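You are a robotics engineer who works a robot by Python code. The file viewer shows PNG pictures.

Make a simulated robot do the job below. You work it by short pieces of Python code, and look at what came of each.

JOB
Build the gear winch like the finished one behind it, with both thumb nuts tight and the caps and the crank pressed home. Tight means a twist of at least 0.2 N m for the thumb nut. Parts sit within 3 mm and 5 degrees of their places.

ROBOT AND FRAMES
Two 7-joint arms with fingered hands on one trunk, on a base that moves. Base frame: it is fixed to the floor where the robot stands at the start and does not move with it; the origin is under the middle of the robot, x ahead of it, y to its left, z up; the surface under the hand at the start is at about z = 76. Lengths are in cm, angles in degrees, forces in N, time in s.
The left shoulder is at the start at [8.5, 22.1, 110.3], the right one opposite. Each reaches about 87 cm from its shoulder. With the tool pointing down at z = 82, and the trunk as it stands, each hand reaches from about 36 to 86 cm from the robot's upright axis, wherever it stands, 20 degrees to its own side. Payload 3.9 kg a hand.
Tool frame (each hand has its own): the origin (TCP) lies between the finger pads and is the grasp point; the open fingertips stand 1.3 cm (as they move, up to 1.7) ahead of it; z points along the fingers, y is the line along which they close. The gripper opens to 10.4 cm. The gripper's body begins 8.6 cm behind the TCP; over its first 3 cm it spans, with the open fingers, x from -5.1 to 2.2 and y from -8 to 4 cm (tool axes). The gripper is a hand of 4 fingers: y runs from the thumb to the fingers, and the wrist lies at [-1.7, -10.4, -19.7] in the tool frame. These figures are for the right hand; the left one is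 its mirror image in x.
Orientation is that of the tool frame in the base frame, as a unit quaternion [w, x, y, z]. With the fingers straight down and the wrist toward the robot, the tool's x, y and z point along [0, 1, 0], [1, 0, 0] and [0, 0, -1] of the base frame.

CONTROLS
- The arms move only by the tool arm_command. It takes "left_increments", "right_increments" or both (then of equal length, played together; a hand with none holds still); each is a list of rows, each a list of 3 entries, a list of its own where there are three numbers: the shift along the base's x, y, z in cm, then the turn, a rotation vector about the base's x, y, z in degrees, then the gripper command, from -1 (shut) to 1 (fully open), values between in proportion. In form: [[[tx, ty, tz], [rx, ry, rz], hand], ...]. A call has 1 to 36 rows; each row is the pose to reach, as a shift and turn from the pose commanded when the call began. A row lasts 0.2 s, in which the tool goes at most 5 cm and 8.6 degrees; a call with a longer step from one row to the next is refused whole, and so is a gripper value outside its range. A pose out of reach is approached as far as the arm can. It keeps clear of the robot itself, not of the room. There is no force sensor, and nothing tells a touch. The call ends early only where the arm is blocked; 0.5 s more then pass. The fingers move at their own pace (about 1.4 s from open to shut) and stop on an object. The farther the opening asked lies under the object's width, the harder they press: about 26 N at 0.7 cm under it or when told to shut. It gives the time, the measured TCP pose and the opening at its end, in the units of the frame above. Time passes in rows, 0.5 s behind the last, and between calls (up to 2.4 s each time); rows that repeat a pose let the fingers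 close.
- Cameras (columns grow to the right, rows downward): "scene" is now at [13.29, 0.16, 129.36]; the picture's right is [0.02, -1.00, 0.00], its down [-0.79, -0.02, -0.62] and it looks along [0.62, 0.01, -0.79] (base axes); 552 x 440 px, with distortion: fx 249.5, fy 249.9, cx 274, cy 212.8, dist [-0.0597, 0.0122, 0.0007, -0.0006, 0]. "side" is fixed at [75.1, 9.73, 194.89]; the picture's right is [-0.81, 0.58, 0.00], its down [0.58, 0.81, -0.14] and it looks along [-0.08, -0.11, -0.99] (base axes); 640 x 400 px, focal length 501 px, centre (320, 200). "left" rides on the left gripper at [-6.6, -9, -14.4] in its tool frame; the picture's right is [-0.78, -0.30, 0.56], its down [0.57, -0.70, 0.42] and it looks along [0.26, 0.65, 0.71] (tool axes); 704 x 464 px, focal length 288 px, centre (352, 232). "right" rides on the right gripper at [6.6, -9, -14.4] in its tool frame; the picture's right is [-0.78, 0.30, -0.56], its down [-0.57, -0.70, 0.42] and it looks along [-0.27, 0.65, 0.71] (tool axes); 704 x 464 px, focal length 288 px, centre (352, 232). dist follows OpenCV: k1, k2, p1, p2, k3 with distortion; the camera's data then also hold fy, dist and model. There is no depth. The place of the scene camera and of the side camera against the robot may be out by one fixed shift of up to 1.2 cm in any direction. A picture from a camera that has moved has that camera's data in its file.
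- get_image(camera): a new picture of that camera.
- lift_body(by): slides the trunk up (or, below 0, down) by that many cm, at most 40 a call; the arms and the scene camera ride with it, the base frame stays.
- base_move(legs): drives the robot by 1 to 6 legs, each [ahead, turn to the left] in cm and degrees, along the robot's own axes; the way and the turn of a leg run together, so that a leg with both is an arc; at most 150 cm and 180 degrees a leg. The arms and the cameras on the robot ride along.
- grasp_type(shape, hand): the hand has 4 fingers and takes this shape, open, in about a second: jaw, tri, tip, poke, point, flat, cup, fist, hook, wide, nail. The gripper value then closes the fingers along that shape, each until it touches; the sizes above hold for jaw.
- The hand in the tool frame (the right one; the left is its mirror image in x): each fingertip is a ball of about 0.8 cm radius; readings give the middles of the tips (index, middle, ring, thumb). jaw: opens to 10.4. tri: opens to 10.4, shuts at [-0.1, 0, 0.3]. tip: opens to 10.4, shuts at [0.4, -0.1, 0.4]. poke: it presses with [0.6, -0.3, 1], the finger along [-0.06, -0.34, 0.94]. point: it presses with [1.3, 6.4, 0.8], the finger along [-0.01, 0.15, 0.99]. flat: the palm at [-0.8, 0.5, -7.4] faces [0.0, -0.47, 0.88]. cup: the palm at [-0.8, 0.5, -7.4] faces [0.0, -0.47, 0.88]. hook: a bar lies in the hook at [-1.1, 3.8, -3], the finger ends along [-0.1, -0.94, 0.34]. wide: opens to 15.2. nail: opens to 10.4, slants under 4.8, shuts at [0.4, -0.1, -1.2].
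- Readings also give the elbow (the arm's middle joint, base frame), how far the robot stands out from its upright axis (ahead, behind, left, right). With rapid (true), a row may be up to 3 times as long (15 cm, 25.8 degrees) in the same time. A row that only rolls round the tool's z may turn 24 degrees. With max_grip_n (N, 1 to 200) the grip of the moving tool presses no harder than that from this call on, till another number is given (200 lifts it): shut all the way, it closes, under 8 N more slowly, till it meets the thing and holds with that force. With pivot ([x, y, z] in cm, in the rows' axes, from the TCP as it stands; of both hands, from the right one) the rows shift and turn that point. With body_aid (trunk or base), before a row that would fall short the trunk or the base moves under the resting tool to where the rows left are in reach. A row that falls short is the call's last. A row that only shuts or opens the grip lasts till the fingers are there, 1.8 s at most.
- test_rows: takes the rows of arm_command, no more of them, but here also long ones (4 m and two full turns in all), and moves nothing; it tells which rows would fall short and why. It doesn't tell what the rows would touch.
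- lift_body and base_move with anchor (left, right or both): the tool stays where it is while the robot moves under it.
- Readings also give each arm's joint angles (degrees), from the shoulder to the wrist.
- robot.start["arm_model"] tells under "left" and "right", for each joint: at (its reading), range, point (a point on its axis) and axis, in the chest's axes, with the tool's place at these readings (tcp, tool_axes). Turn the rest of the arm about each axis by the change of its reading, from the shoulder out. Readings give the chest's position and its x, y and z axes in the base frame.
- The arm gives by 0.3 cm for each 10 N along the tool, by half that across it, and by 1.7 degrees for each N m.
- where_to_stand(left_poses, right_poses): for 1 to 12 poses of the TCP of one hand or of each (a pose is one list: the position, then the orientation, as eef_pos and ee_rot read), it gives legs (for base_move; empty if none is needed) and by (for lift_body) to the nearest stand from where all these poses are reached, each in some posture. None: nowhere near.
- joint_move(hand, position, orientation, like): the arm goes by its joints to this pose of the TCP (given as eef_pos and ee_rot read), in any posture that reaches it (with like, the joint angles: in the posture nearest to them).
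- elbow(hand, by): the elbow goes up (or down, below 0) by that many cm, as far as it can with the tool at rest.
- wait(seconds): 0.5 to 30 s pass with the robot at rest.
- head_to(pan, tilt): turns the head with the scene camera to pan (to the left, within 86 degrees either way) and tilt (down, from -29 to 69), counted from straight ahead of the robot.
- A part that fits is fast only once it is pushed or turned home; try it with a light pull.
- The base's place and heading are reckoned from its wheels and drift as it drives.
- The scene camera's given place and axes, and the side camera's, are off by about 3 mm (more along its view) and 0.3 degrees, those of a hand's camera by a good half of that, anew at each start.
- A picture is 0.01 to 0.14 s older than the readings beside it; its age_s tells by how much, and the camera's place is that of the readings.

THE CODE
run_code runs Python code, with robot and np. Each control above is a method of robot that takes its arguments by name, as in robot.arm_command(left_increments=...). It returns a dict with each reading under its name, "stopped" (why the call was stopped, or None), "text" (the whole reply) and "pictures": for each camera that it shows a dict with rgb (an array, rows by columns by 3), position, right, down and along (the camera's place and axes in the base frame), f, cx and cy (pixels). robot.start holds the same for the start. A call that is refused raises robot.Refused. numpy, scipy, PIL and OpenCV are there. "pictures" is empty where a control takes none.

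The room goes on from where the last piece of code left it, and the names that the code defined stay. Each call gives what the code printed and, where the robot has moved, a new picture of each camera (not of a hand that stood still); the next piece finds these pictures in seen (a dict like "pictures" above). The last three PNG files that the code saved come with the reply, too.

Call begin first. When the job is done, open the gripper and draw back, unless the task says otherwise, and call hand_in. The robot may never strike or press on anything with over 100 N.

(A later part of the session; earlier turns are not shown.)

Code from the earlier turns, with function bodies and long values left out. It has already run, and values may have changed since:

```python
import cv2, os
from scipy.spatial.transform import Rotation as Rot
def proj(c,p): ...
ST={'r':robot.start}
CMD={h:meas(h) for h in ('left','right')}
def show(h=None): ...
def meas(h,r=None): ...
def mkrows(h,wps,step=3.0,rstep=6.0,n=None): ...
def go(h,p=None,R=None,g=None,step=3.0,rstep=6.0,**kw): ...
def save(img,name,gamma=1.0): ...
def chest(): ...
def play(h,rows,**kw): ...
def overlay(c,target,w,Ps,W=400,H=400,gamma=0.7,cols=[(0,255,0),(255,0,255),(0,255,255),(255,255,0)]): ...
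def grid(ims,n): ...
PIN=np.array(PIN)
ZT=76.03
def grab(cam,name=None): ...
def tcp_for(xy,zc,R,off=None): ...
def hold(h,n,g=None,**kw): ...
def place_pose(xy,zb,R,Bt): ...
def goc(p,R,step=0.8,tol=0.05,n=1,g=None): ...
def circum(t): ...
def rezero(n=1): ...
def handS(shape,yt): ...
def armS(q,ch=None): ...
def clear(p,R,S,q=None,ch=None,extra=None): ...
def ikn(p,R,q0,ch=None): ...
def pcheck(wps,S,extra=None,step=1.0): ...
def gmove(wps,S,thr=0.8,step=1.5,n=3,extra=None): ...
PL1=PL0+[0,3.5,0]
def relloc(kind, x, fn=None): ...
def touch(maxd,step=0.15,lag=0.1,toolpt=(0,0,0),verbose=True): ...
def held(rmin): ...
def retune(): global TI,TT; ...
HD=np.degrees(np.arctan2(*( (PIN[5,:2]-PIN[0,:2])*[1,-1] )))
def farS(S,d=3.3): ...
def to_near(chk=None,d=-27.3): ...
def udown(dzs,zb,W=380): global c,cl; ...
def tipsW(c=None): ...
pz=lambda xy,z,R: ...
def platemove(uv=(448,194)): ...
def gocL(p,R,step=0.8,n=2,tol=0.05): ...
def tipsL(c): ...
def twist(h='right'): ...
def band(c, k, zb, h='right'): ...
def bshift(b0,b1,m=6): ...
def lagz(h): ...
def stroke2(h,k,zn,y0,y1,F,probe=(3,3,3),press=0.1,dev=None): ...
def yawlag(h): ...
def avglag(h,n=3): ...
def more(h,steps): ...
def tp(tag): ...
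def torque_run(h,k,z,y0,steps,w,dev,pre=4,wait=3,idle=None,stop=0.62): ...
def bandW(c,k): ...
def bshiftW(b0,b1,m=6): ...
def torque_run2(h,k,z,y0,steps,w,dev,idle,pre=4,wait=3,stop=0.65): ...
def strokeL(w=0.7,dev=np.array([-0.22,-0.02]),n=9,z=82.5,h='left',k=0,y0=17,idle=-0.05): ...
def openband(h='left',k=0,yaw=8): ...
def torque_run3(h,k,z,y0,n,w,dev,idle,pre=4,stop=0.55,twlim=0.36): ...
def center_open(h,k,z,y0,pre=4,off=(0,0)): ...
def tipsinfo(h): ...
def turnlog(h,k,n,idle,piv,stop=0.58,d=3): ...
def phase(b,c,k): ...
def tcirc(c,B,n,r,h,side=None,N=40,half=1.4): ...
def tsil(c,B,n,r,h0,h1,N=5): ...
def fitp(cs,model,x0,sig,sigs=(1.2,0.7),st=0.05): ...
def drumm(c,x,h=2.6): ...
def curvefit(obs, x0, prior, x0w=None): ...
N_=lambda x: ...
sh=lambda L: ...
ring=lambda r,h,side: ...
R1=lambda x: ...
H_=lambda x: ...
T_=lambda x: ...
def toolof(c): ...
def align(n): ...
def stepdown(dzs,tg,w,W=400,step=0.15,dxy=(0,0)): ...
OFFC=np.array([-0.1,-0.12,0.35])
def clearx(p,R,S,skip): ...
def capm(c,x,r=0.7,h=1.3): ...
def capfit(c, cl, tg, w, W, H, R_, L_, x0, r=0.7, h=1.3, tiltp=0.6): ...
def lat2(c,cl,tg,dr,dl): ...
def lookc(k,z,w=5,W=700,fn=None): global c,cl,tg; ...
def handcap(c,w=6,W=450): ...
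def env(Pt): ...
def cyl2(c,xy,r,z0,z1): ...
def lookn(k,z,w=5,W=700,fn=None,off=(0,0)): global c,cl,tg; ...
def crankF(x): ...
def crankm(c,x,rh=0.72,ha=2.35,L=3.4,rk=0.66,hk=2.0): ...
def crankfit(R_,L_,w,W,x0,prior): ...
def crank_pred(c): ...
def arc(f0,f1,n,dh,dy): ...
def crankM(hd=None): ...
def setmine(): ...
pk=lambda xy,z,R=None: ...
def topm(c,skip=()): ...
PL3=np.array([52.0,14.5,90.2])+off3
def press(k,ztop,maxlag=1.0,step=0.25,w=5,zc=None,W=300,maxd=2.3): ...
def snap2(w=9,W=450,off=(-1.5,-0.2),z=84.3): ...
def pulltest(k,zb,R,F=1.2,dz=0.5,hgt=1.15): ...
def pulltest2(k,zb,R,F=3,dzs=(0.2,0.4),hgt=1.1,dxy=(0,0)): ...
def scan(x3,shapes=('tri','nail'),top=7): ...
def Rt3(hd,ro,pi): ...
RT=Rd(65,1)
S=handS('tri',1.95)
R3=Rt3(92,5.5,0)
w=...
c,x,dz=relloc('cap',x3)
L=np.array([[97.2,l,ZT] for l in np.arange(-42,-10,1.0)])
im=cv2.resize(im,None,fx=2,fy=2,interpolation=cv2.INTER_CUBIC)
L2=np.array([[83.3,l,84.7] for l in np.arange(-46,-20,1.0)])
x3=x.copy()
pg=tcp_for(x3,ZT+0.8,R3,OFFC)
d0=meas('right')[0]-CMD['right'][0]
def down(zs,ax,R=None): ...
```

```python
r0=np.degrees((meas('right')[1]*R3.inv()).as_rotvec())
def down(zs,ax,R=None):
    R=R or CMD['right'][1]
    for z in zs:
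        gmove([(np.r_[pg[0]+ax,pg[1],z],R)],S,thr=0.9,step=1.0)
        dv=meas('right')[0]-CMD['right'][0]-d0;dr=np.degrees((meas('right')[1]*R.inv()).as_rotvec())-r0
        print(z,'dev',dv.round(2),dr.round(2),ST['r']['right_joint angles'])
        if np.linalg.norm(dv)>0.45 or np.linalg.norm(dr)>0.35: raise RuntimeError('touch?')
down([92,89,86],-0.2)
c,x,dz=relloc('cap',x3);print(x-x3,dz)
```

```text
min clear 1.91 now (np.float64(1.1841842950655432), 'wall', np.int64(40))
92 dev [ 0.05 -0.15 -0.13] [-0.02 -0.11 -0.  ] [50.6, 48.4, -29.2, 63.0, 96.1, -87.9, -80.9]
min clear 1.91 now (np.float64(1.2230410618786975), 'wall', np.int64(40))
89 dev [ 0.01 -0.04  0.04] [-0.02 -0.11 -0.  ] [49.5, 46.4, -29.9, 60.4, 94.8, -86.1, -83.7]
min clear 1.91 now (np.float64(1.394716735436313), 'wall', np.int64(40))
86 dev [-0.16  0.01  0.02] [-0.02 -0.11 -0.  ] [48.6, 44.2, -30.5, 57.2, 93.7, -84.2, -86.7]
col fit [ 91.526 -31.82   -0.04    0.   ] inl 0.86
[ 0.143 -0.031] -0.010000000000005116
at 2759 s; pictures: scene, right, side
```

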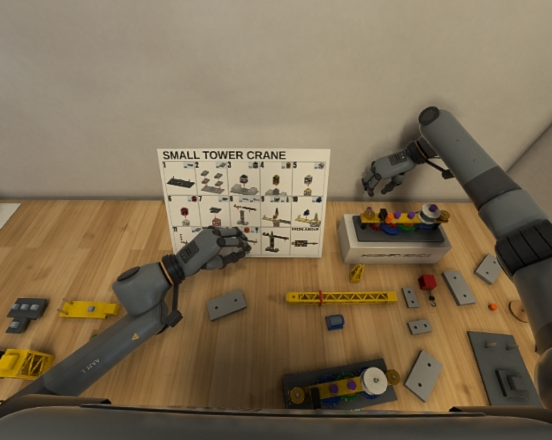

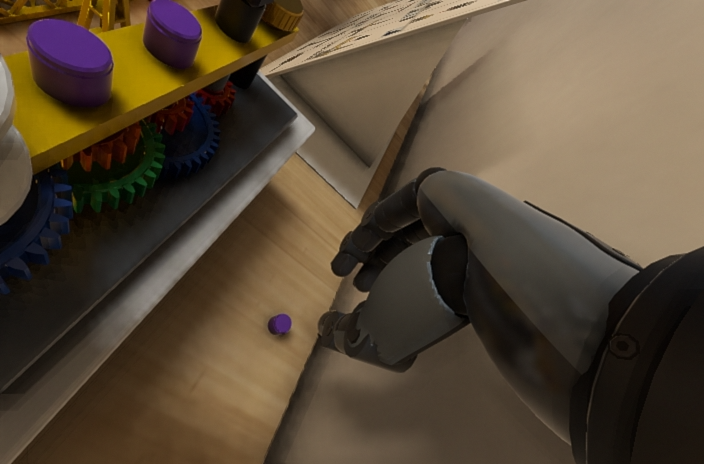

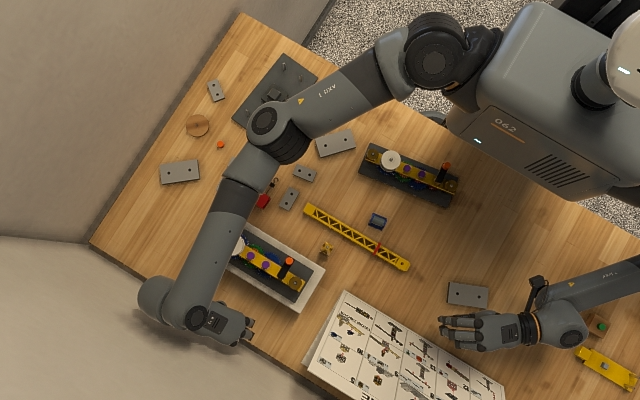

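```python
x3=x.copy();pg=tcp_for(x3,ZT+0.8,R3,OFFC)
down([83.5,81],-0.1)
c,x,dz=relloc('cap',x3);print(x-x3,dz)
def gaps():
    q=ST['r']['right_joint angles'];p,R=CMD['right'];off=meas('right')[0]-p;Aa=armS(q);Aa[:,:3]-=np.r_[off[:2],0]
    for nm,A in(('hand',np.c_[p+R.apply(S[:,:3]),S[:,3]]),('arm',Aa)):
        o=env(A[:,:3]);o={k:(v-A[:,3]).min() for k,v in o.items()};k=sorted(o,key=o.get)[:4];print(nm,[(kk,round(float(o[kk]),2)) for kk in k])
gaps()
cs=grab('scene');cd=grab('side')
save(grid([overlay(cs,np.array([84,-38,90.]),36,[],680,680,0.6),overlay(cd,np.array([84,-38,90.]),36,[],680,680,0.6)],2),'a.png')
```

```text
min clear 1.67 now (np.float64(0.9286155226613686), 'wall', np.int64(40))
83.5 dev [ 0.04 -0.17  0.03] [ 0. -0. -0.] [49.5, 41.4, -31.2, 51.3, 92.7, -83.0, -90.5]
min clear 1.67 now (np.float64(1.03971710129708), 'wall', np.int64(40))
81 dev [-0.05 -0.16 -0.15] [-0.02 -0.11 -0.  ] [50.0, 38.7, -31.7, 45.8, 91.8, -81.6, -94.3]
col fit [ 91.455 -31.834  -0.029   0.   ] inl 0.88
[-0.07  -0.015] -0.18000000000000682
hand [('wall', 1.67), ('bar', 3.31), ('gears', 4.31), ('box', 5.23)]
arm [('wall', 2.52), ('bar', 9.43), ('crank', 10.98), ('gears', 11.08)]
at 2761 s; pictures: scene, right, side, a.png
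```

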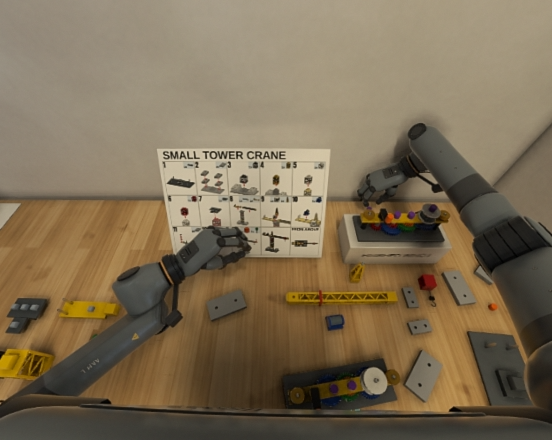

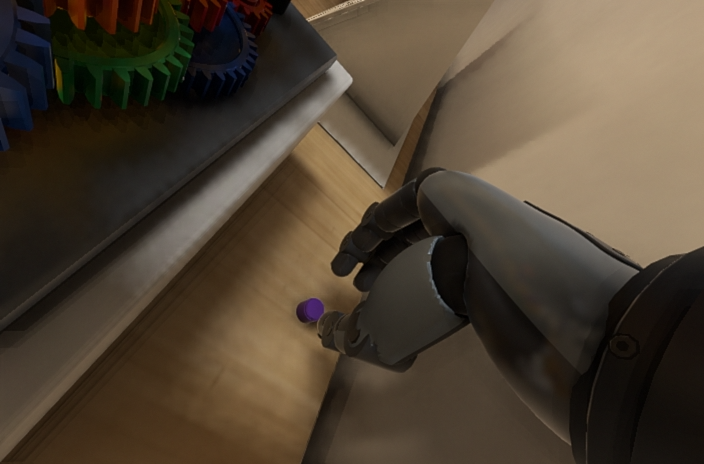

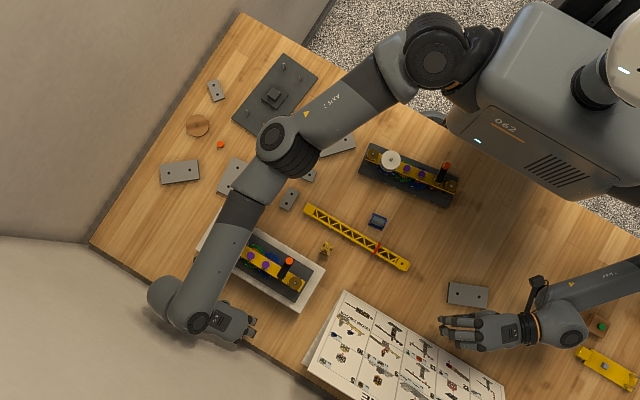

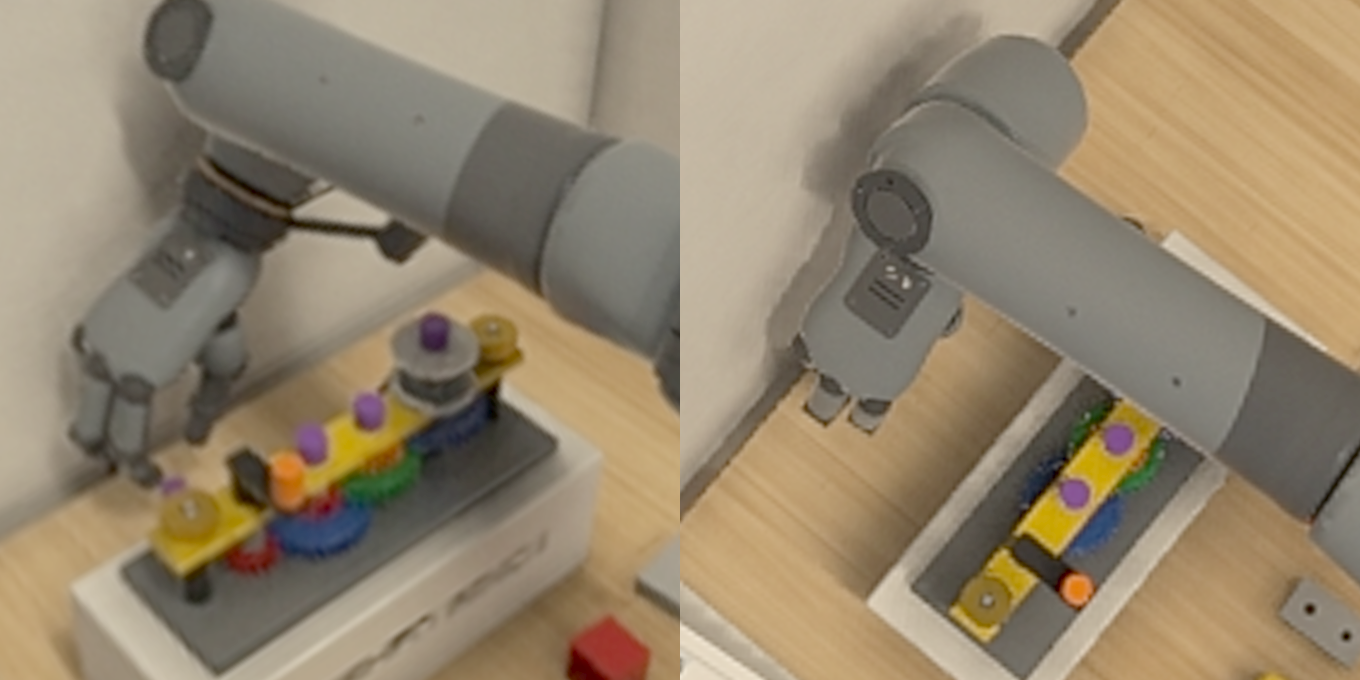

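```python
x3=(x+x3)/2
go('right',tcp_for(x3,ZT+2.6,R3,OFFC),R3,step=0.6);gaps()
print((meas('right')[0]-CMD['right'][0]-d0).round(2),(np.degrees((meas('right')[1]*R3.inv()).as_rotvec())-r0).round(2))
c,x,dz=relloc('cap',x3);print(x-x3,dz)
tips=np.array(ST['r']['right_fingertips']);print(tips,circum(tips));print((CMD['right'][0]+R3.apply(tips)).round(2))
save(overlay(c,np.r_[x,ZT+0.7],6,[capm(c,np.r_[x,ZT,0,0],0.72)[0]],700,700,0.5),'a.png')
```

```text
hand [('wall', 1.61), ('bar', 2.4), ('gears', 2.62), ('box', 5.05)]
arm [('wall', 1.94), ('bar', 8.21), ('crank', 9.85), ('gears', 9.91)]
[-0.12 -0.18  0.05] [-0.02 -0.11 -0.  ]
col fit [ 91.472 -31.742  -0.012   0.   ] inl 0.93
[-0.018  0.085] 0.021195905823503836
[[ 0.89  1.91  0.41]
 [-1.09  1.94  0.31]
 [-3.   -0.68 -5.28]
 [-0.04 -2.07  0.33]] (array([-0.128,  0.049]), np.float64(2.121160264248832))
[[ 90.44 -29.83  78.48]
 [ 92.4  -29.73  78.76]
 [ 93.86 -32.3   84.51]
 [ 91.5  -33.78  78.64]]
at 2762 s; pictures: scene, right, side, a.png
```

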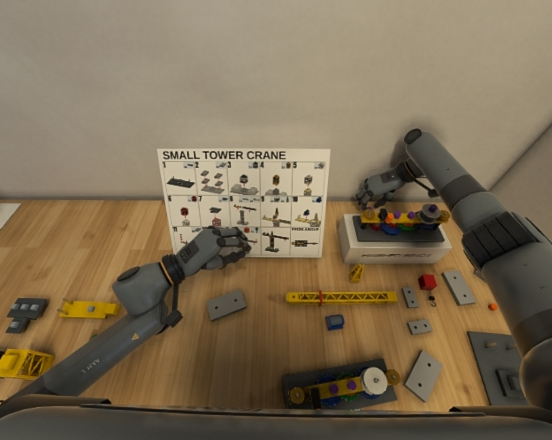

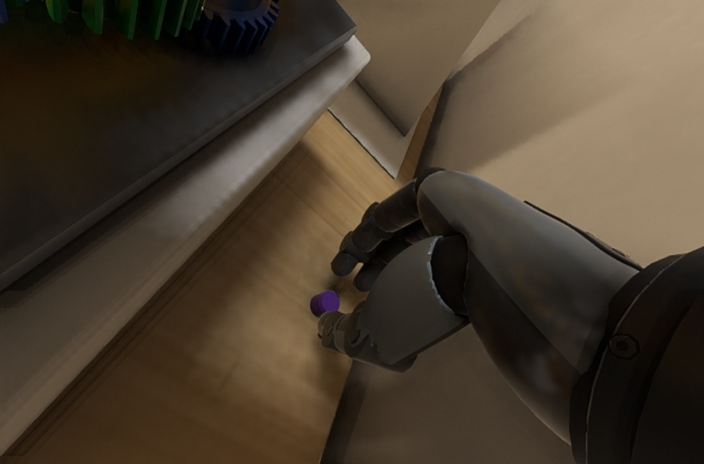

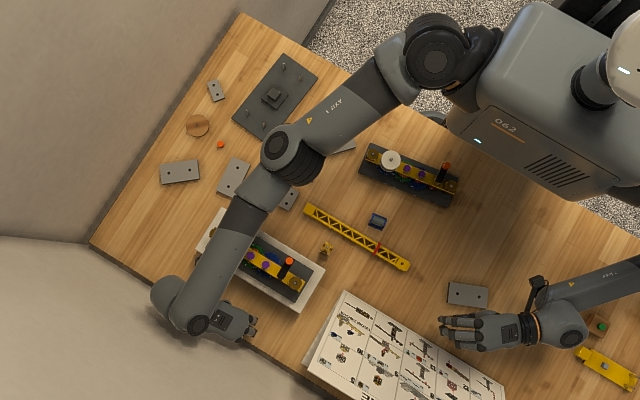

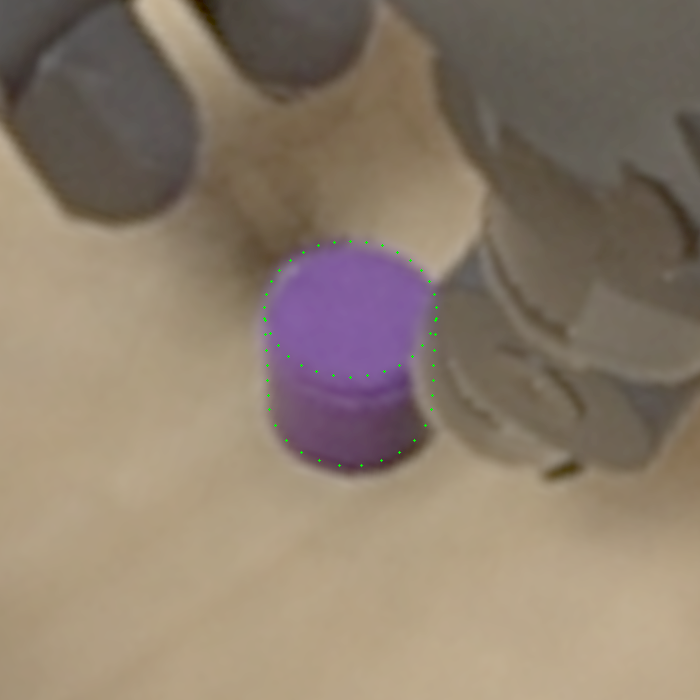

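```python
x3=x.copy()
qn=np.array(ST['r']['right_joint angles']);off=np.r_[d0[:2]-[0.05,0.12],0];cp,cR=chest();chx=(cp-off,cR)
res=[]
for hd in (78,81,84,86,88,90,92):
  for ro in (0,1,2,3,4):
    best=None
    for pi in (-3,-1.5,0,1.5):
        R=Rt3(hd,ro,pi);p=tcp_for(x3,ZT+0.85,R,OFFC)
        q,e=ikn(p,R,qn,chx)
        if e>0.1: continue
        A=np.vstack([np.c_[p+R.apply(S[:,:3]),S[:,3]],armS(q,chx)])
        o=env(A[:,:3]);o={k:(v-A[:,3]).min() for k,v in o.items() if k not in('table',)}
        k=sorted(o,key=o.get)[:3];tz=R.apply(tips)[[0,1,3],2];tz=tz-tz.min()
        r=(round(float(o[k[0]]),2),hd,ro,pi,[(kk,round(float(o[kk]),2)) for kk in k],tz.round(2))
        if best is None or r[0]>best[0]: best=r
    if best: res.append(best)
for ro in (0,1,2,3,4):
    for r in sorted([r for r in res if r[2]==ro],key=lambda r:-r[0])[:2]: print(r)
```

```text
(0.38, 84, 0, -1.5, [('wall', 0.38), ('gears', 2.2), ('bar', 2.45)], array([0.  , 0.1 , 0.18]))
(0.32, 81, 0, 1.5, [('wall', 0.32), ('gears', 1.47), ('bar', 1.8)], array([0.02, 0.12, 0.  ]))
(0.61, 86, 1, -3, [('wall', 0.61), ('gears', 2.3), ('bar', 2.5)], array([0.  , 0.13, 0.3 ]))
(0.55, 84, 1, 0, [('wall', 0.55), ('gears', 1.73), ('bar', 2.08)], array([0.  , 0.13, 0.1 ]))
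(0.86, 88, 2, -3, [('wall', 0.86), ('gears', 2.22), ('bar', 2.5)], array([0.  , 0.17, 0.32]))
(0.79, 86, 2, 0, [('wall', 0.79), ('gears', 1.67), ('bar', 2.1)], array([0.  , 0.17, 0.11]))
(1.03, 88, 3, -1.5, [('wall', 1.03), ('gears', 1.78), ('bar', 2.18)], array([0.  , 0.2 , 0.23]))
(0.99, 90, 3, -3, [('wall', 0.99), ('gears', 2.15), ('bar', 2.5)], array([0.  , 0.2 , 0.34]))
(1.28, 90, 4, -3, [('wall', 1.28), ('gears', 1.85), ('bar', 2.23)], array([0.  , 0.24, 0.35]))
(1.19, 88, 4, 0, [('wall', 1.19), ('gears', 1.33), ('bar', 1.84)], array([0.  , 0.24, 0.14]))
at 2762 s; pictures: none, as the robot has not moved
```

```python
def devs():
    dv=meas('right')[0]-CMD['right'][0]-d0;dr=np.degrees((meas('right')[1]*CMD['right'][1].inv()).as_rotvec())-r0
    print('dev',dv.round(2),dr.round(2),ST['r']['right_joint angles']);return np.linalg.norm(dr)
for hd,ro in((89,3.7),(86.5,2.2)):
    R3=Rt3(hd,ro,0);go('right',tcp_for(x3,ZT+2.6,R3,OFFC),R3,step=0.4,rstep=1.0);gaps()
    if devs()>0.35: raise RuntimeError('touch?')
c,x,dz=relloc('cap',x3);print(x-x3,dz)
save(overlay(c,np.r_[x,ZT+0.7],6,[capm(c,np.r_[x,ZT,0,0],0.72)[0]],700,700,0.5),'a.png')
```

```text
hand [('wall', 1.19), ('bar', 2.44), ('gears', 2.8), ('box', 5.42)]
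arm [('wall', 1.97), ('bar', 8.17), ('crank', 9.8), ('gears', 9.88)]
dev [-0.12 -0.23  0.03] [-0.12 -0.23  0.15] [51.6, 35.8, -32.0, 39.1, 90.9, -80.0, -94.7]
hand [('wall', 0.85), ('bar', 2.51), ('gears', 2.97), ('box', 5.75)]
arm [('wall', 1.83), ('bar', 8.31), ('crank', 9.89), ('gears', 10.07)]
dev [-0.16 -0.18  0.03] [-0.21 -0.18 -0.16] [51.9, 35.7, -32.0, 38.7, 90.7, -79.8, -91.9]
col fit [ 91.449 -31.74   -0.028   0.   ] inl 0.93
[-0.023  0.002] 0.0040967601650407914
at 2764 s; pictures: scene, right, side, a.png
```

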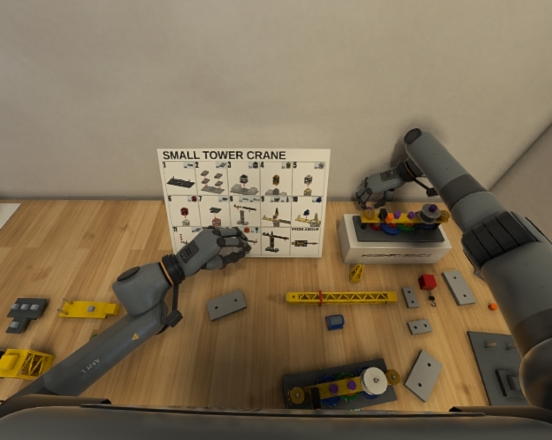

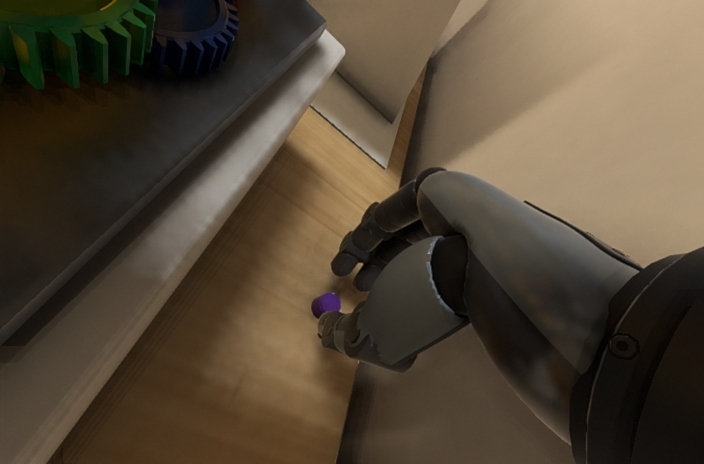

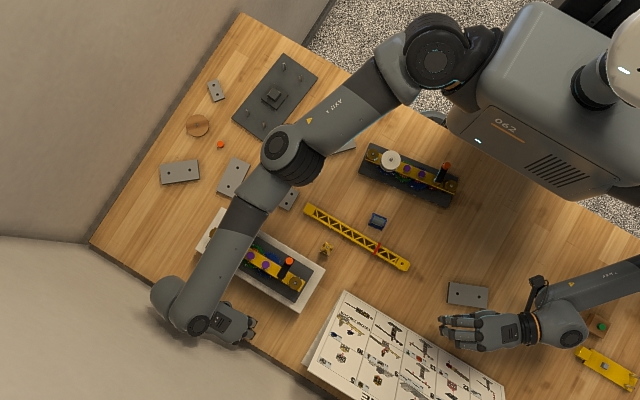

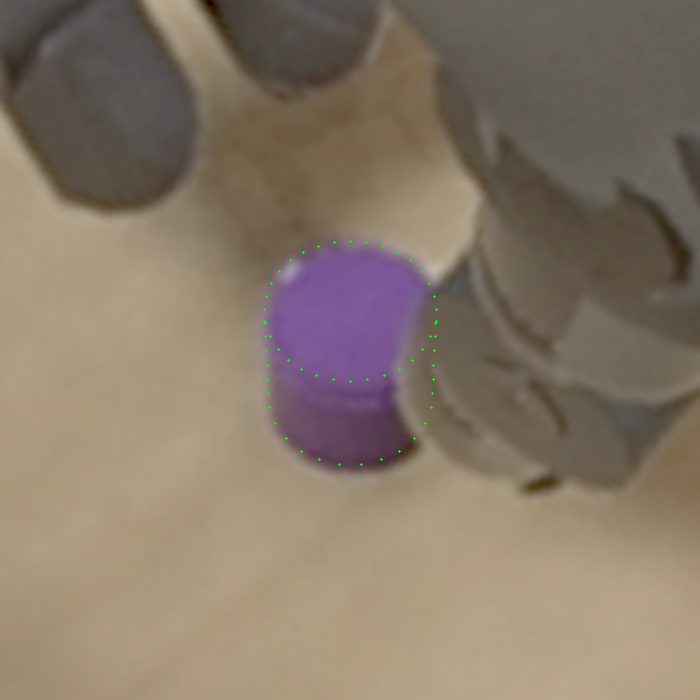

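```python
x3=(x+x3)/2
go('right',tcp_for(x3,ZT+1.5,R3,OFFC),R3,step=0.4);gaps();devs()
c,x,dz=relloc('cap',x3);print(x-x3,dz)
if np.linalg.norm(x-x3)<0.25:
    x3=(x+x3)/2;go('right',tcp_for(x3,ZT+1.5,R3,OFFC),R3,step=0.4)
    print(touch(0.9,0.12,0.1));gaps();devs()
c=grab('right');save(handcap(c,6,700),'a.png');print(CMD['right'][0]+R3.apply(OFFC))
```

```text
hand [('wall', 0.86), ('gears', 2.1), ('bar', 2.2), ('fplate', 4.79)]
arm [('wall', 1.61), ('bar', 7.58), ('crank', 9.1), ('gears', 9.22)]
dev [-0.07 -0.14 -0.09] [-0.1  -0.2   0.07] [53.4, 33.5, -32.1, 33.4, 90.5, -79.2, -94.9]
col fit [ 91.388 -31.848  -0.019   0.   ] inl 0.85
[-0.073 -0.107] -0.11590323983496376
cmd 0.12 lag 0.017 [-0.002 -0.019] [-0.     0.001 -0.096] 100 [0. 0. 0.]
cmd 0.24 lag 0.061 [ 0.043 -0.008] [0.004 0.    0.002] 102 [0. 0. 0.]
cmd 0.36 lag 0.044 [-0.03  -0.094] [ 0.003 -0.001  0.009] 66 [0. 0. 0.]
cmd 0.48 lag 0.038 [-0.033 -0.038] [ 0.005  0.003 -0.09 ] 61 [0. 0. 0.]
cmd 0.60 lag 0.065 [ 0.001 -0.026] [-0.001  0.002 -0.078] 55 [0. 0. 0.]
cmd 0.72 lag 0.184 [ 0.009 -0.046] [ 0.004  0.005 -0.004] 49 [0. 0. 0.]
(0.72, np.float64(0.18389818453645468))
hand [('wall', 0.89), ('gears', 1.59), ('bar', 2.06), ('fplate', 4.08)]
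arm [('wall', 1.49), ('bar', 7.36), ('crank', 8.7), ('gears', 8.74)]
dev [ 0.04 -0.25  0.28] [-0.1  -0.2   0.07] [55.1, 31.9, -32.2, 28.6, 90.3, -79.0, -97.5]
[ 91.424 -31.794  76.81 ]
at 2768 s; pictures: scene, right, side, a.png
```

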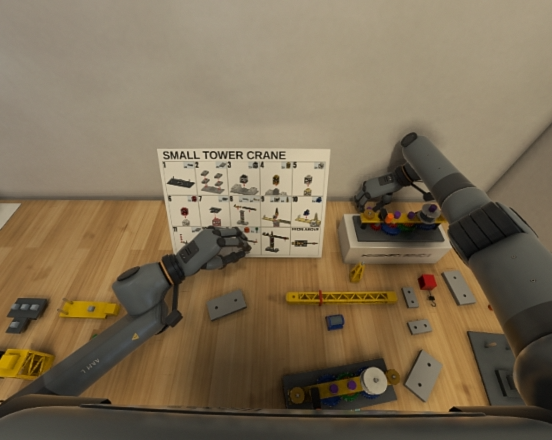

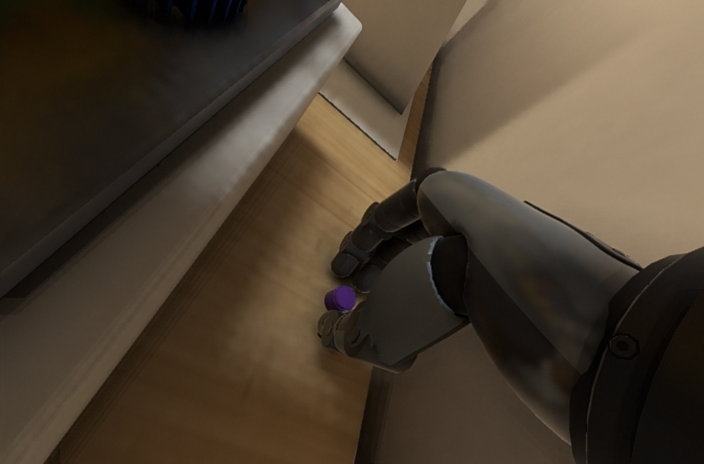

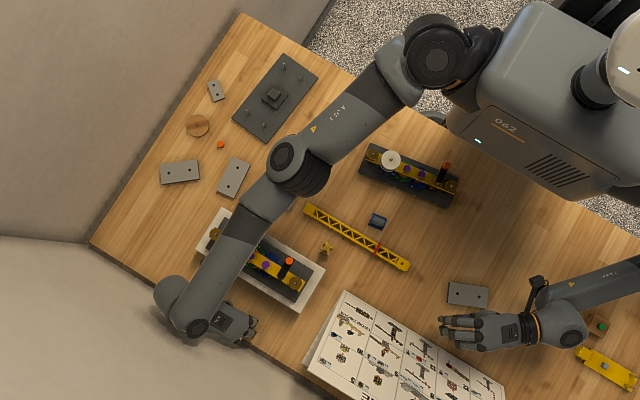

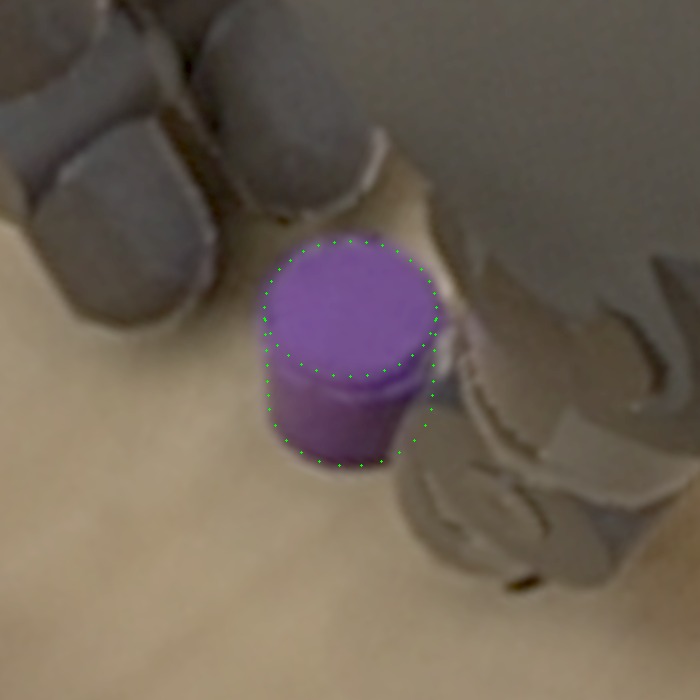

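```python
hold('right',1,-1,max_grip_n=4);hold('right',4);ims=[handcap(grab('right'),6,450)];print(ST['r']['right_fingertips']);held(1.15)
p0=CMD['right'][0].copy()
go('right',p0+[0,0,0.5],step=0.17);ims.append(handcap(grab('right'),6,450));print(ST['r']['right_fingertips']);held(1.15)
go('right',p0+[-0.1,0,1.2],step=0.25);ims.append(handcap(grab('right'),6,450));print(ST['r']['right_fingertips']);held(1.15)
save(grid(ims,3),'a.png')
```

```text
[[0.78, 1.12, 0.37], [-1.11, 0.86, 0.48], [-3.02, -0.71, -5.97], [-0.04, -1.44, 0.37]]
r 1.41 [[0.78, 1.12, 0.37], [-1.11, 0.92, 0.39], [-2.9, -0.55, -6.1], [-0.04, -1.44, 0.37]]
r 1.42 [[0.78, 1.12, 0.37], [-1.11, 0.92, 0.39], [-2.9, -0.55, -6.1], [-0.04, -1.44, 0.37]]
r 1.42
at 2771 s; pictures: scene, right, side, a.png
```

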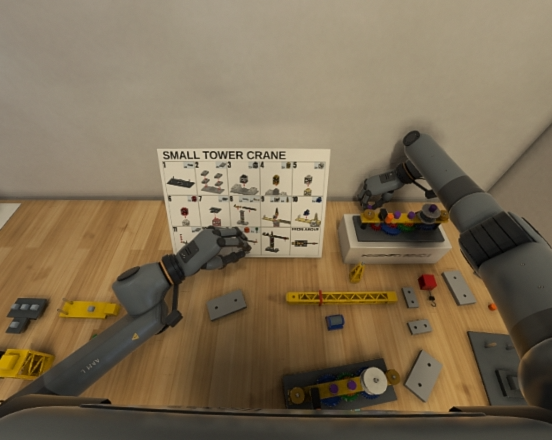

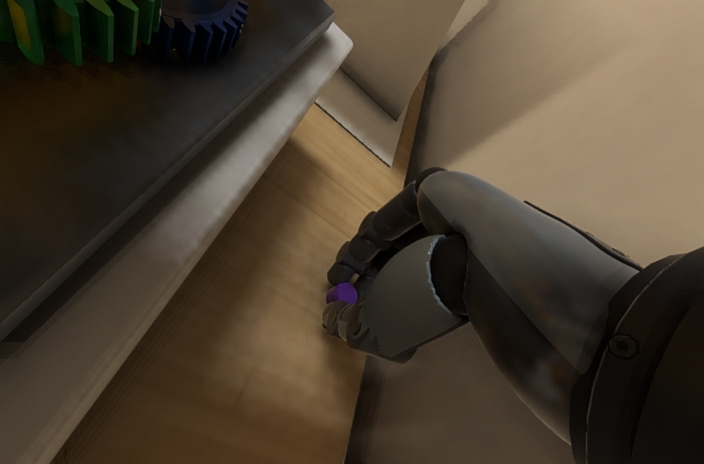

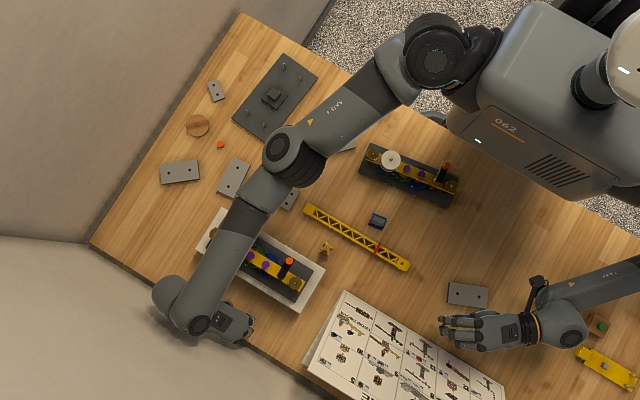

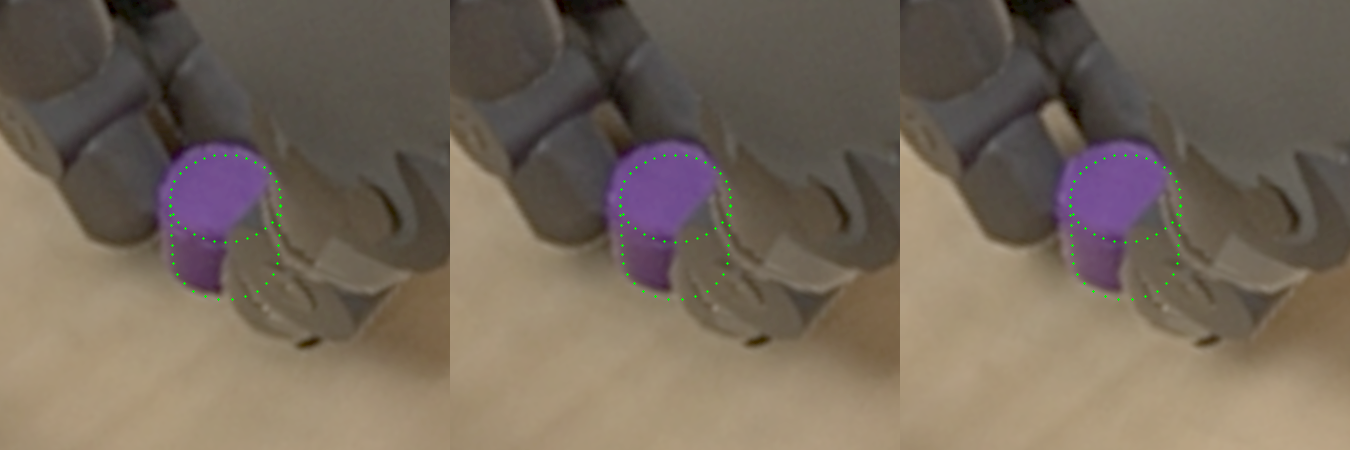

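```python
def slow(wps,thr=0.7,step=0.8,rs=1.5,n=4):
    rows=mkrows('right',wps,step,rs);m=99;cp,cR=chest();off=np.r_[(meas('right')[0]-CMD['right'][0])[:2],0]
    while rows:
        q=np.array(ST['r']['right_joint angles']);k=0;cp,cR=chest();ch=(cp-off,cR)
        while k<len(rows):
            q,e=ikn(rows[k][0],rows[k][1],q,ch);o=clear(rows[k][0],rows[k][1],S,q,ch);m=min(m,o[0])
            if o[0]<thr: print('GUARD',o,rows[k][0]);raise RuntimeError('guard')
            k+=1
            if k>=n and (o[0]<3 or k>=14): break
        play('right',rows[:k]);rows=rows[k:];held(1.15)
    print('min clear %.2f'%m)
p=CMD['right'][0].copy();print(p)
slow([(p+[-0.4,0,2.0],Rt3(87,2.5,0)),(p+[-1.0,0,8],Rt3(86,2.5,0)),(p+[-1.5,0,16],Rt3(84,2,0.5))]);gaps();devs()
save(handcap(grab('right'),6,450),'a.png')
```

```text
[ 91.219 -31.668  78.356]
r 1.42 r 1.44 r 1.44 r 1.44 r 1.39 r 1.40 min clear 1.15
hand [('wall', 2.37), ('gears', 8.51), ('bar', 9.05), ('crank', 9.52)]
arm [('wall', 3.79), ('bar', 18.72), ('crank', 19.35), ('gears', 20.37)]
dev [ 0.03 -0.18 -0.02] [-0.24  0.02 -0.01] [47.9, 52.0, -26.9, 70.7, 96.7, -87.1, -68.2]
at 2778 s; pictures: scene, right, side, a.png
```

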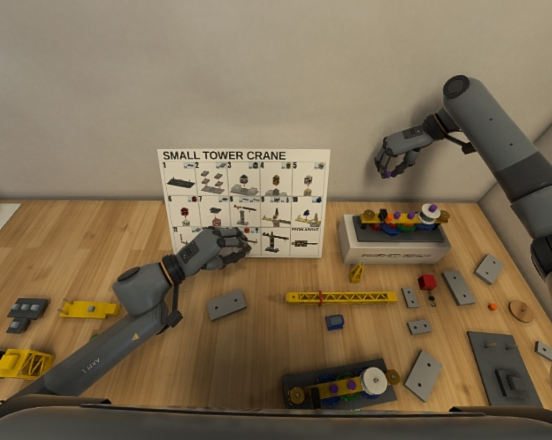

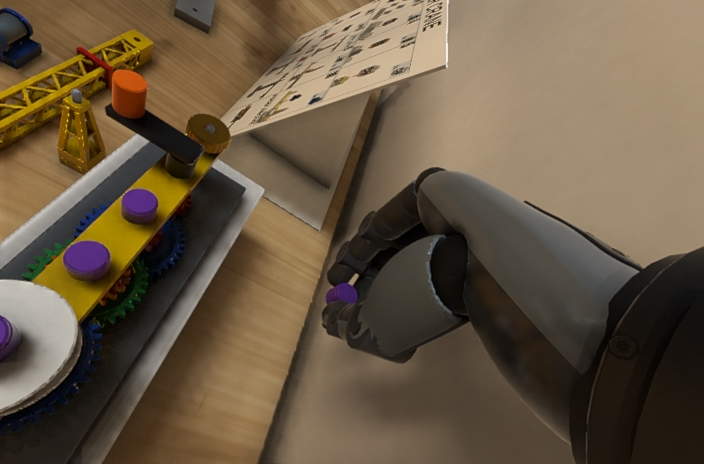

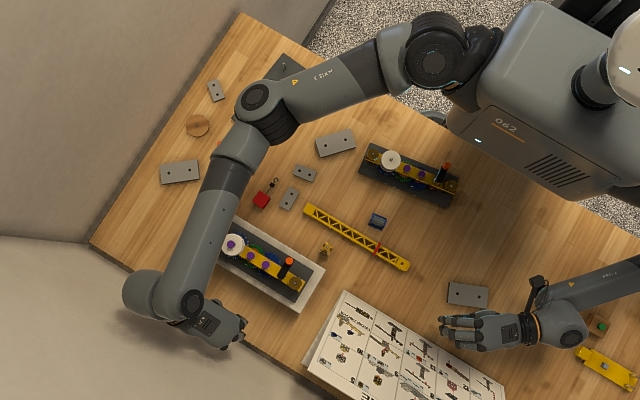

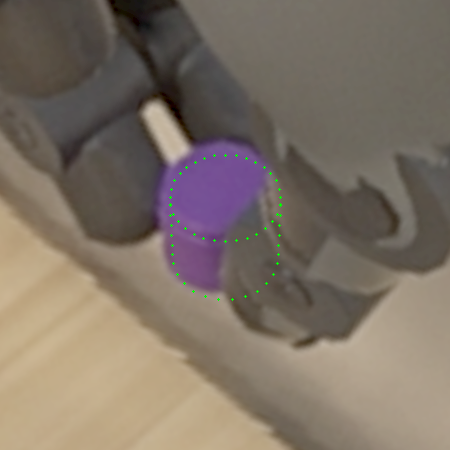

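```python
print(ST['r']['right_fingertips'])
w=[(np.array([88.5,-32.5,99.5]),Rt3(78,1.5,0.7)),(np.array([83,-35.5,100.]),RT)]
pcheck(w,S)
slow(w,thr=1.0);gaps();print(ST['r']['right_fingertips'])
save(handcap(grab('right'),6,450),'a.png')
```

```text
[[0.78, 1.12, 0.37], [-1.11, 0.92, 0.39], [-3.07, -0.64, -5.97], [0.01, -1.4, 0.35]]
pcheck (2.52, 'wall', 40, 71, array([ 89.5, -31.8,  95.2])) ikerr 0.00 [ 28.  70. -13.  97. 103. -79. -45.]
r 1.40 r 1.40 min clear 2.50
hand [('bar', 7.12), ('wall', 8.33), ('crank', 8.52), ('gears', 9.03)]
arm [('wall', 13.21), ('rwall', 17.68), ('bar', 23.34), ('cpins', 23.87)]
[[0.78, 1.12, 0.37], [-1.11, 0.92, 0.39], [-3.07, -0.64, -5.97], [0.01, -1.4, 0.35]]
at 2782 s; pictures: scene, right, side, a.png
```

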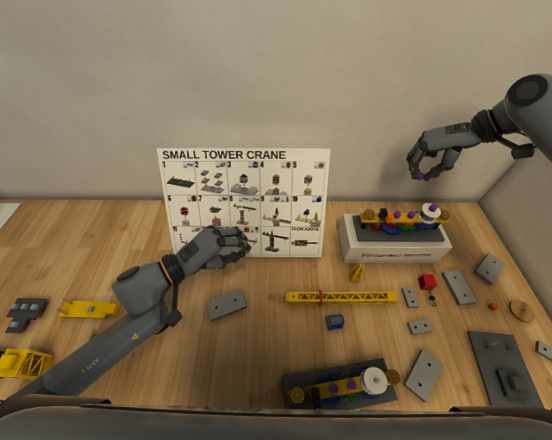

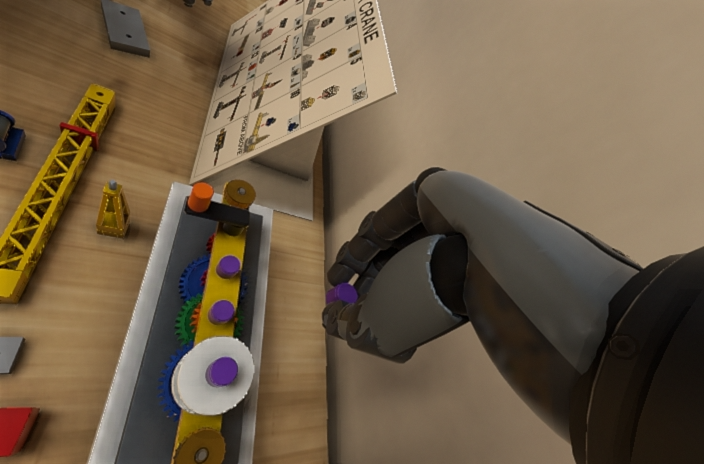

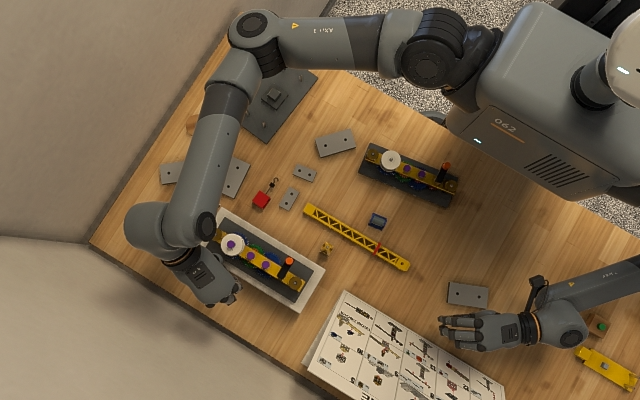

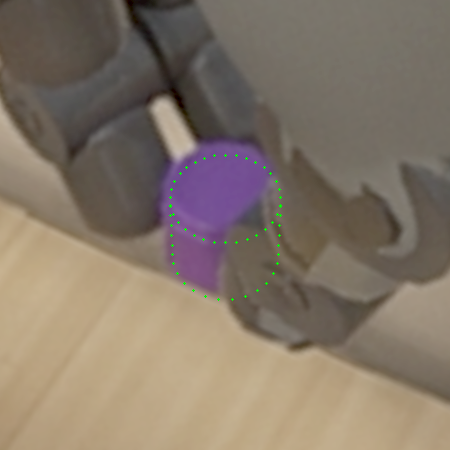

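```python
cl=to_near(lambda:held(1.15));held(1.15);print(ST['r']['right_fingertips'])
retune();c=rezero();show()
save(handcap(grab('right'),6,450),'a.png')
```

```text
drive None [0.19, 0.12, 24.1] [  0.178  -0.116 119.65 ] []
left pos [42.238  7.33  89.82 ] dev [ 0.199 -0.379 -0.036] drot [ 0.092  0.232 -0.113] open 0.63 elbow [-16.58, 39.51, 100.37] j [-18.3, 49.2, -30.4, 118.7, -23.8, 20.6, 60.8]
right pos [ 56.519 -34.256 100.13 ] dev [0.422 0.471 0.13 ] drot [-0.158 -0.127 -0.237] open 0.76 elbow [37.85, -36.24, 113.44] j [30.4, 70.9, -15.2, 96.8, 102.9, -78.2, -43.8]
r 1.40 lift None [  0.406  -0.123 125.71 ]
loc left inl 22 / 43 tcp dev [-0.006 -0.562  0.145] rot [ 0.06   0.492 -0.459]
loc left inl 24 / 34 tcp dev [-0.008 -0.575  0.136] rot [ 0.019 -0.024  0.012]
refine3 left [-0.044  0.065  0.021] score 183 -> 186
[ 0.267 -0.368  0.178]
r 1.38 [[0.78, 1.12, 0.37], [-1.11, 0.92, 0.39], [-2.93, -0.6, -5.96], [-0.04, -1.36, 0.24]]
loc right inl 62 / 85 tcp dev [ 0.311  0.328 -0.001] rot [-0.209  0.071 -0.429]
heading 25.105011714675975
loc right inl 65 / 87 tcp dev [-0.163  0.109 -0.079] rot [-0.053  0.164 -0.008]
left pos [47.176  4.996 87.81 ] dev [-0.053 -0.227 -0.224] drot [ 0.06   0.21  -0.539] open 0.63 elbow [-10.39, 37.62, 101.79] j [-7.3, 38.0, -36.8, 98.4, -22.1, 26.0, 54.5]
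right pos [ 56.571 -34.49  106.06 ] dev [ 0.163 -0.109  0.079] drot [ 0.053 -0.164  0.008] open 0.94 elbow [37.85, -36.06, 119.65] j [30.4, 70.8, -15.1, 96.7, 102.9, -78.3, -43.8]
at 2787 s; pictures: scene, right, left, side, a.png
```

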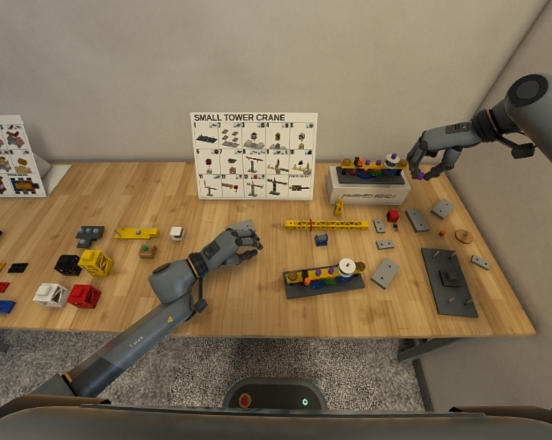

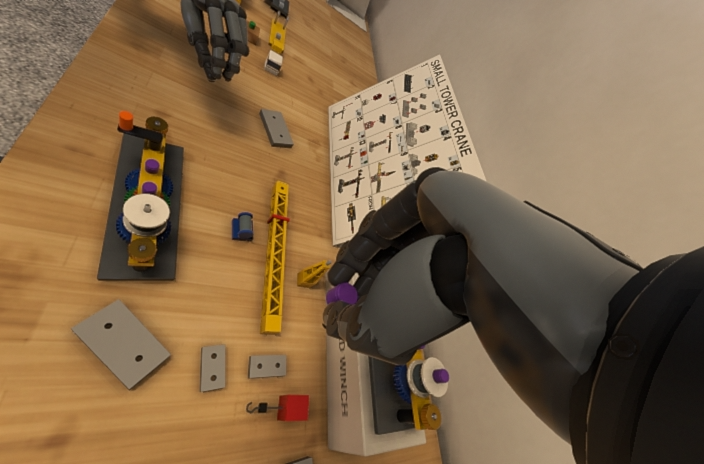

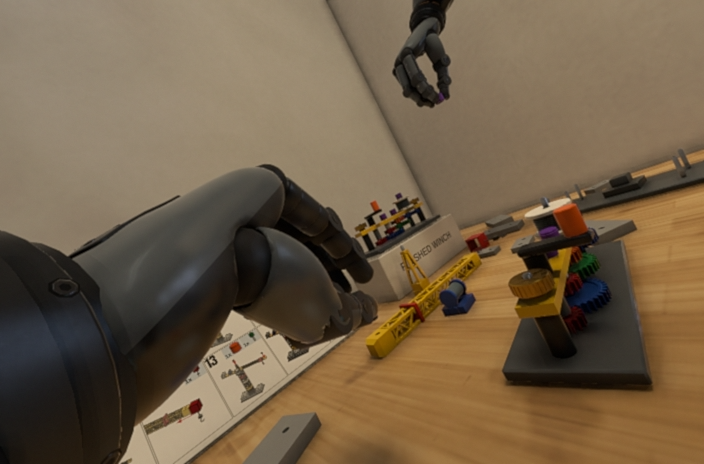

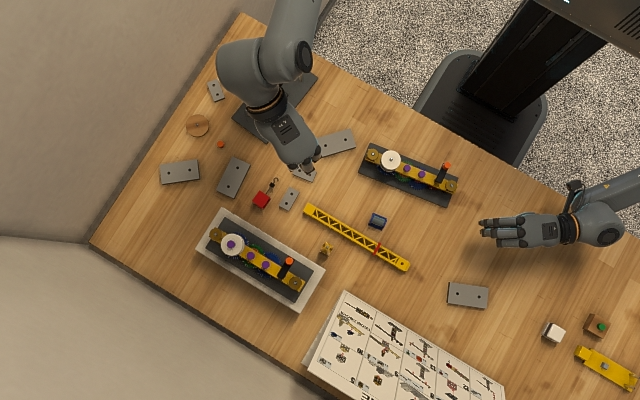

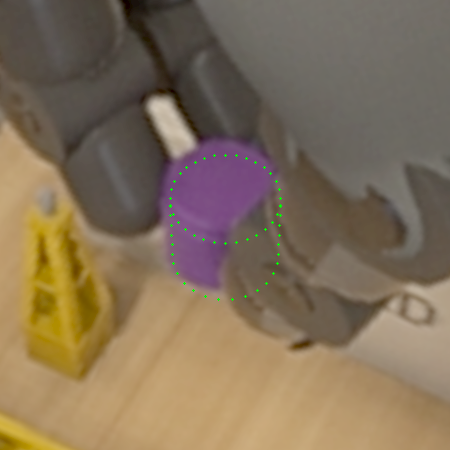

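```python
def hp(R):
    y=R.apply([0,1,0]);z=R.apply([0,0,1]);x=R.apply([1,0,0]);return round(np.degrees(np.arctan2(y[1],y[0])),1),round(np.degrees(np.arcsin(y[2])),1),round(np.degrees(np.arcsin(x[2])),1)
for k,v in list(globals().items()):
    if isinstance(v,Rot) and v.single and not k.startswith('_'): print(k,hp(v),end='; ')
print();print(PL1,PL3,PIN.round(2),HD)
```

```text
Rr (np.float64(50.0), np.float64(0.0), np.float64(0.0)); TT (np.float64(115.1), np.float64(0.0), np.float64(0.0)); TI (np.float64(64.9), np.float64(0.0), np.float64(0.0)); R0 (np.float64(0.0), np.float64(0.0), np.float64(0.0)); R (np.float64(92.1), np.float64(1.5), np.float64(-4.0)); cR (np.float64(89.0), np.float64(-0.0), np.float64(-0.0)); Rw (np.float64(-128.5), np.float64(-25.2), np.float64(33.9)); RL (np.float64(-42.0), np.float64(50.0), np.float64(-9.6)); RG (np.float64(-12.5), np.float64(2.0), np.float64(0.0)); Q (np.float64(73.0), np.float64(0.0), np.float64(0.0)); RN (np.float64(55.0), np.float64(2.4), np.float64(0.8)); R0c (np.float64(86.5), np.float64(12.7), np.float64(-70.4)); RP (np.float64(39.1), np.float64(-4.9), np.float64(-10.0)); Rq (np.float64(81.5), np.float64(12.7), np.float64(-70.4)); Rq2 (np.float64(79.2), np.float64(3.8), np.float64(-58.8)); dR (np.float64(78.0), np.float64(0.0), np.float64(0.0)); RL2 (np.float64(-69.0), np.float64(50.0), np.float64(-9.6)); Rt (np.float64(0.2), np.float64(0.9), np.float64(0.1)); RG2 (np.float64(28.1), np.float64(1.9), np.float64(-1.4)); RU (np.float64(73.0), np.float64(2.0), np.float64(0.0)); Rm (np.float64(64.9), np.float64(0.8), np.float64(-0.2)); RW (np.float64(69.4), np.float64(-4.1), np.float64(19.8)); BQ (np.float64(-14.5), np.float64(-0.5), np.float64(1.8)); R2 (np.float64(2.7), np.float64(12.5), np.float64(-47.2)); RLd (np.float64(-10.0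), np.float64(0.0), np.float64(0.0)); R19 (np.float64(-7.0), np.float64(-0.0), np.float64(-0.0)); RDm (np.float64(28.0), np.float64(1.0), np.float64(-0.0)); RC (np.float64(28.0), np.float64(1.0), np.float64(-0.0)); RD2 (np.float64(28.1), np.float64(4.1), np.float64(-1.2)); RC2 (np.float64(-5.0), np.float64(1.0), np.float64(0.0)); RC3 (np.float64(22.0), np.float64(1.0), np.float64(0.0)); RK (np.float64(-12.0), np.float64(1.0), np.float64(0.0)); R_ (np.float64(-44.0), np.float64(1.0), np.float64(0.0)); RK2 (np.float64(0.0), np.float64(1.0), np.float64(0.0)); RK3 (np.float64(-0.1), np.float64(6.8), np.float64(1.8)); R0k (np.float64(-0.1), np.float64(6.8), np.float64(1.8)); RPk (np.float64(46.0), np.float64(24.0), np.float64(-0.0)); RL3 (np.float64(-86.0), np.float64(50.0), np.float64(-9.6)); RH (np.float64(12.0), np.float64(1.0), np.float64(0.0)); RT (np.float64(65.0), np.float64(1.0), np.float64(-0.0)); R3 (np.float64(86.5), np.float64(0.0), np.float64(-2.2)); 
[46.962  5.592 87.856] [55.999 -3.247 86.919] [[ 41.82  -4.89  83.3 ]
 [ 42.26  -8.05  82.75]
 [ 42.82 -11.9   82.75]
 [ 43.34 -15.45  82.75]
 [ 43.93 -19.6   85.65]
 [ 44.54 -23.74  83.3 ]] 8.197648474291347
at 2787 s; pictures: none, as the robot has not moved
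```

```python
S=handS('tri',1.4)
RC4=Rt3(28,2.2,0);BC4=np.array([-0.03,0.0,1.38])
ph=place_pose(PIN[4],88.0,RC4,BC4)
w=[(np.array([52,-28,97.]),Rt3(48,1.5,0.5)),(ph+[0.5,-1,3],RC4),(ph,RC4)]
pcheck(w,S)
slow(w,thr=1.0,step=1.0,rs=1.8)
c=goc(ph,RC4);held(1.15)
lookc(4,87.3,8,700,fn=lambda cc:[capm(cc,np.r_[PIN[4,:2],88.0,0,0],0.72)[0],topm(cc)[0],drumm(cc,np.r_[PIN[4,:2],81.9,0,0])[0]])
```

```text
pcheck (2.73, 'pin4', 21, 71, array([ 43.9, -19.5,  89.4])) ikerr 0.00 [ -4.  59. -32. 134.  26. -57.  27.]
r 1.38 r 1.38 min clear 2.73
loc right inl 256 / 305 tcp dev [-0.043  0.081  0.045] rot [ 0.005 -0.046  0.118]
loc right inl 258 / 292 tcp dev [-0.061  0.048  0.08 ] rot [ 0.001 -0.052  0.14 ]
r 1.38 dev [-0.11  0.03  0.18] tcp [ 43.82 -19.57  89.52] 0.84 [[0.78, 1.12, 0.37], [-1.11, 0.92, 0.39], [0.04, -1.35, 0.3]]
at 2795 s; pictures: scene, right, side, a.png
```

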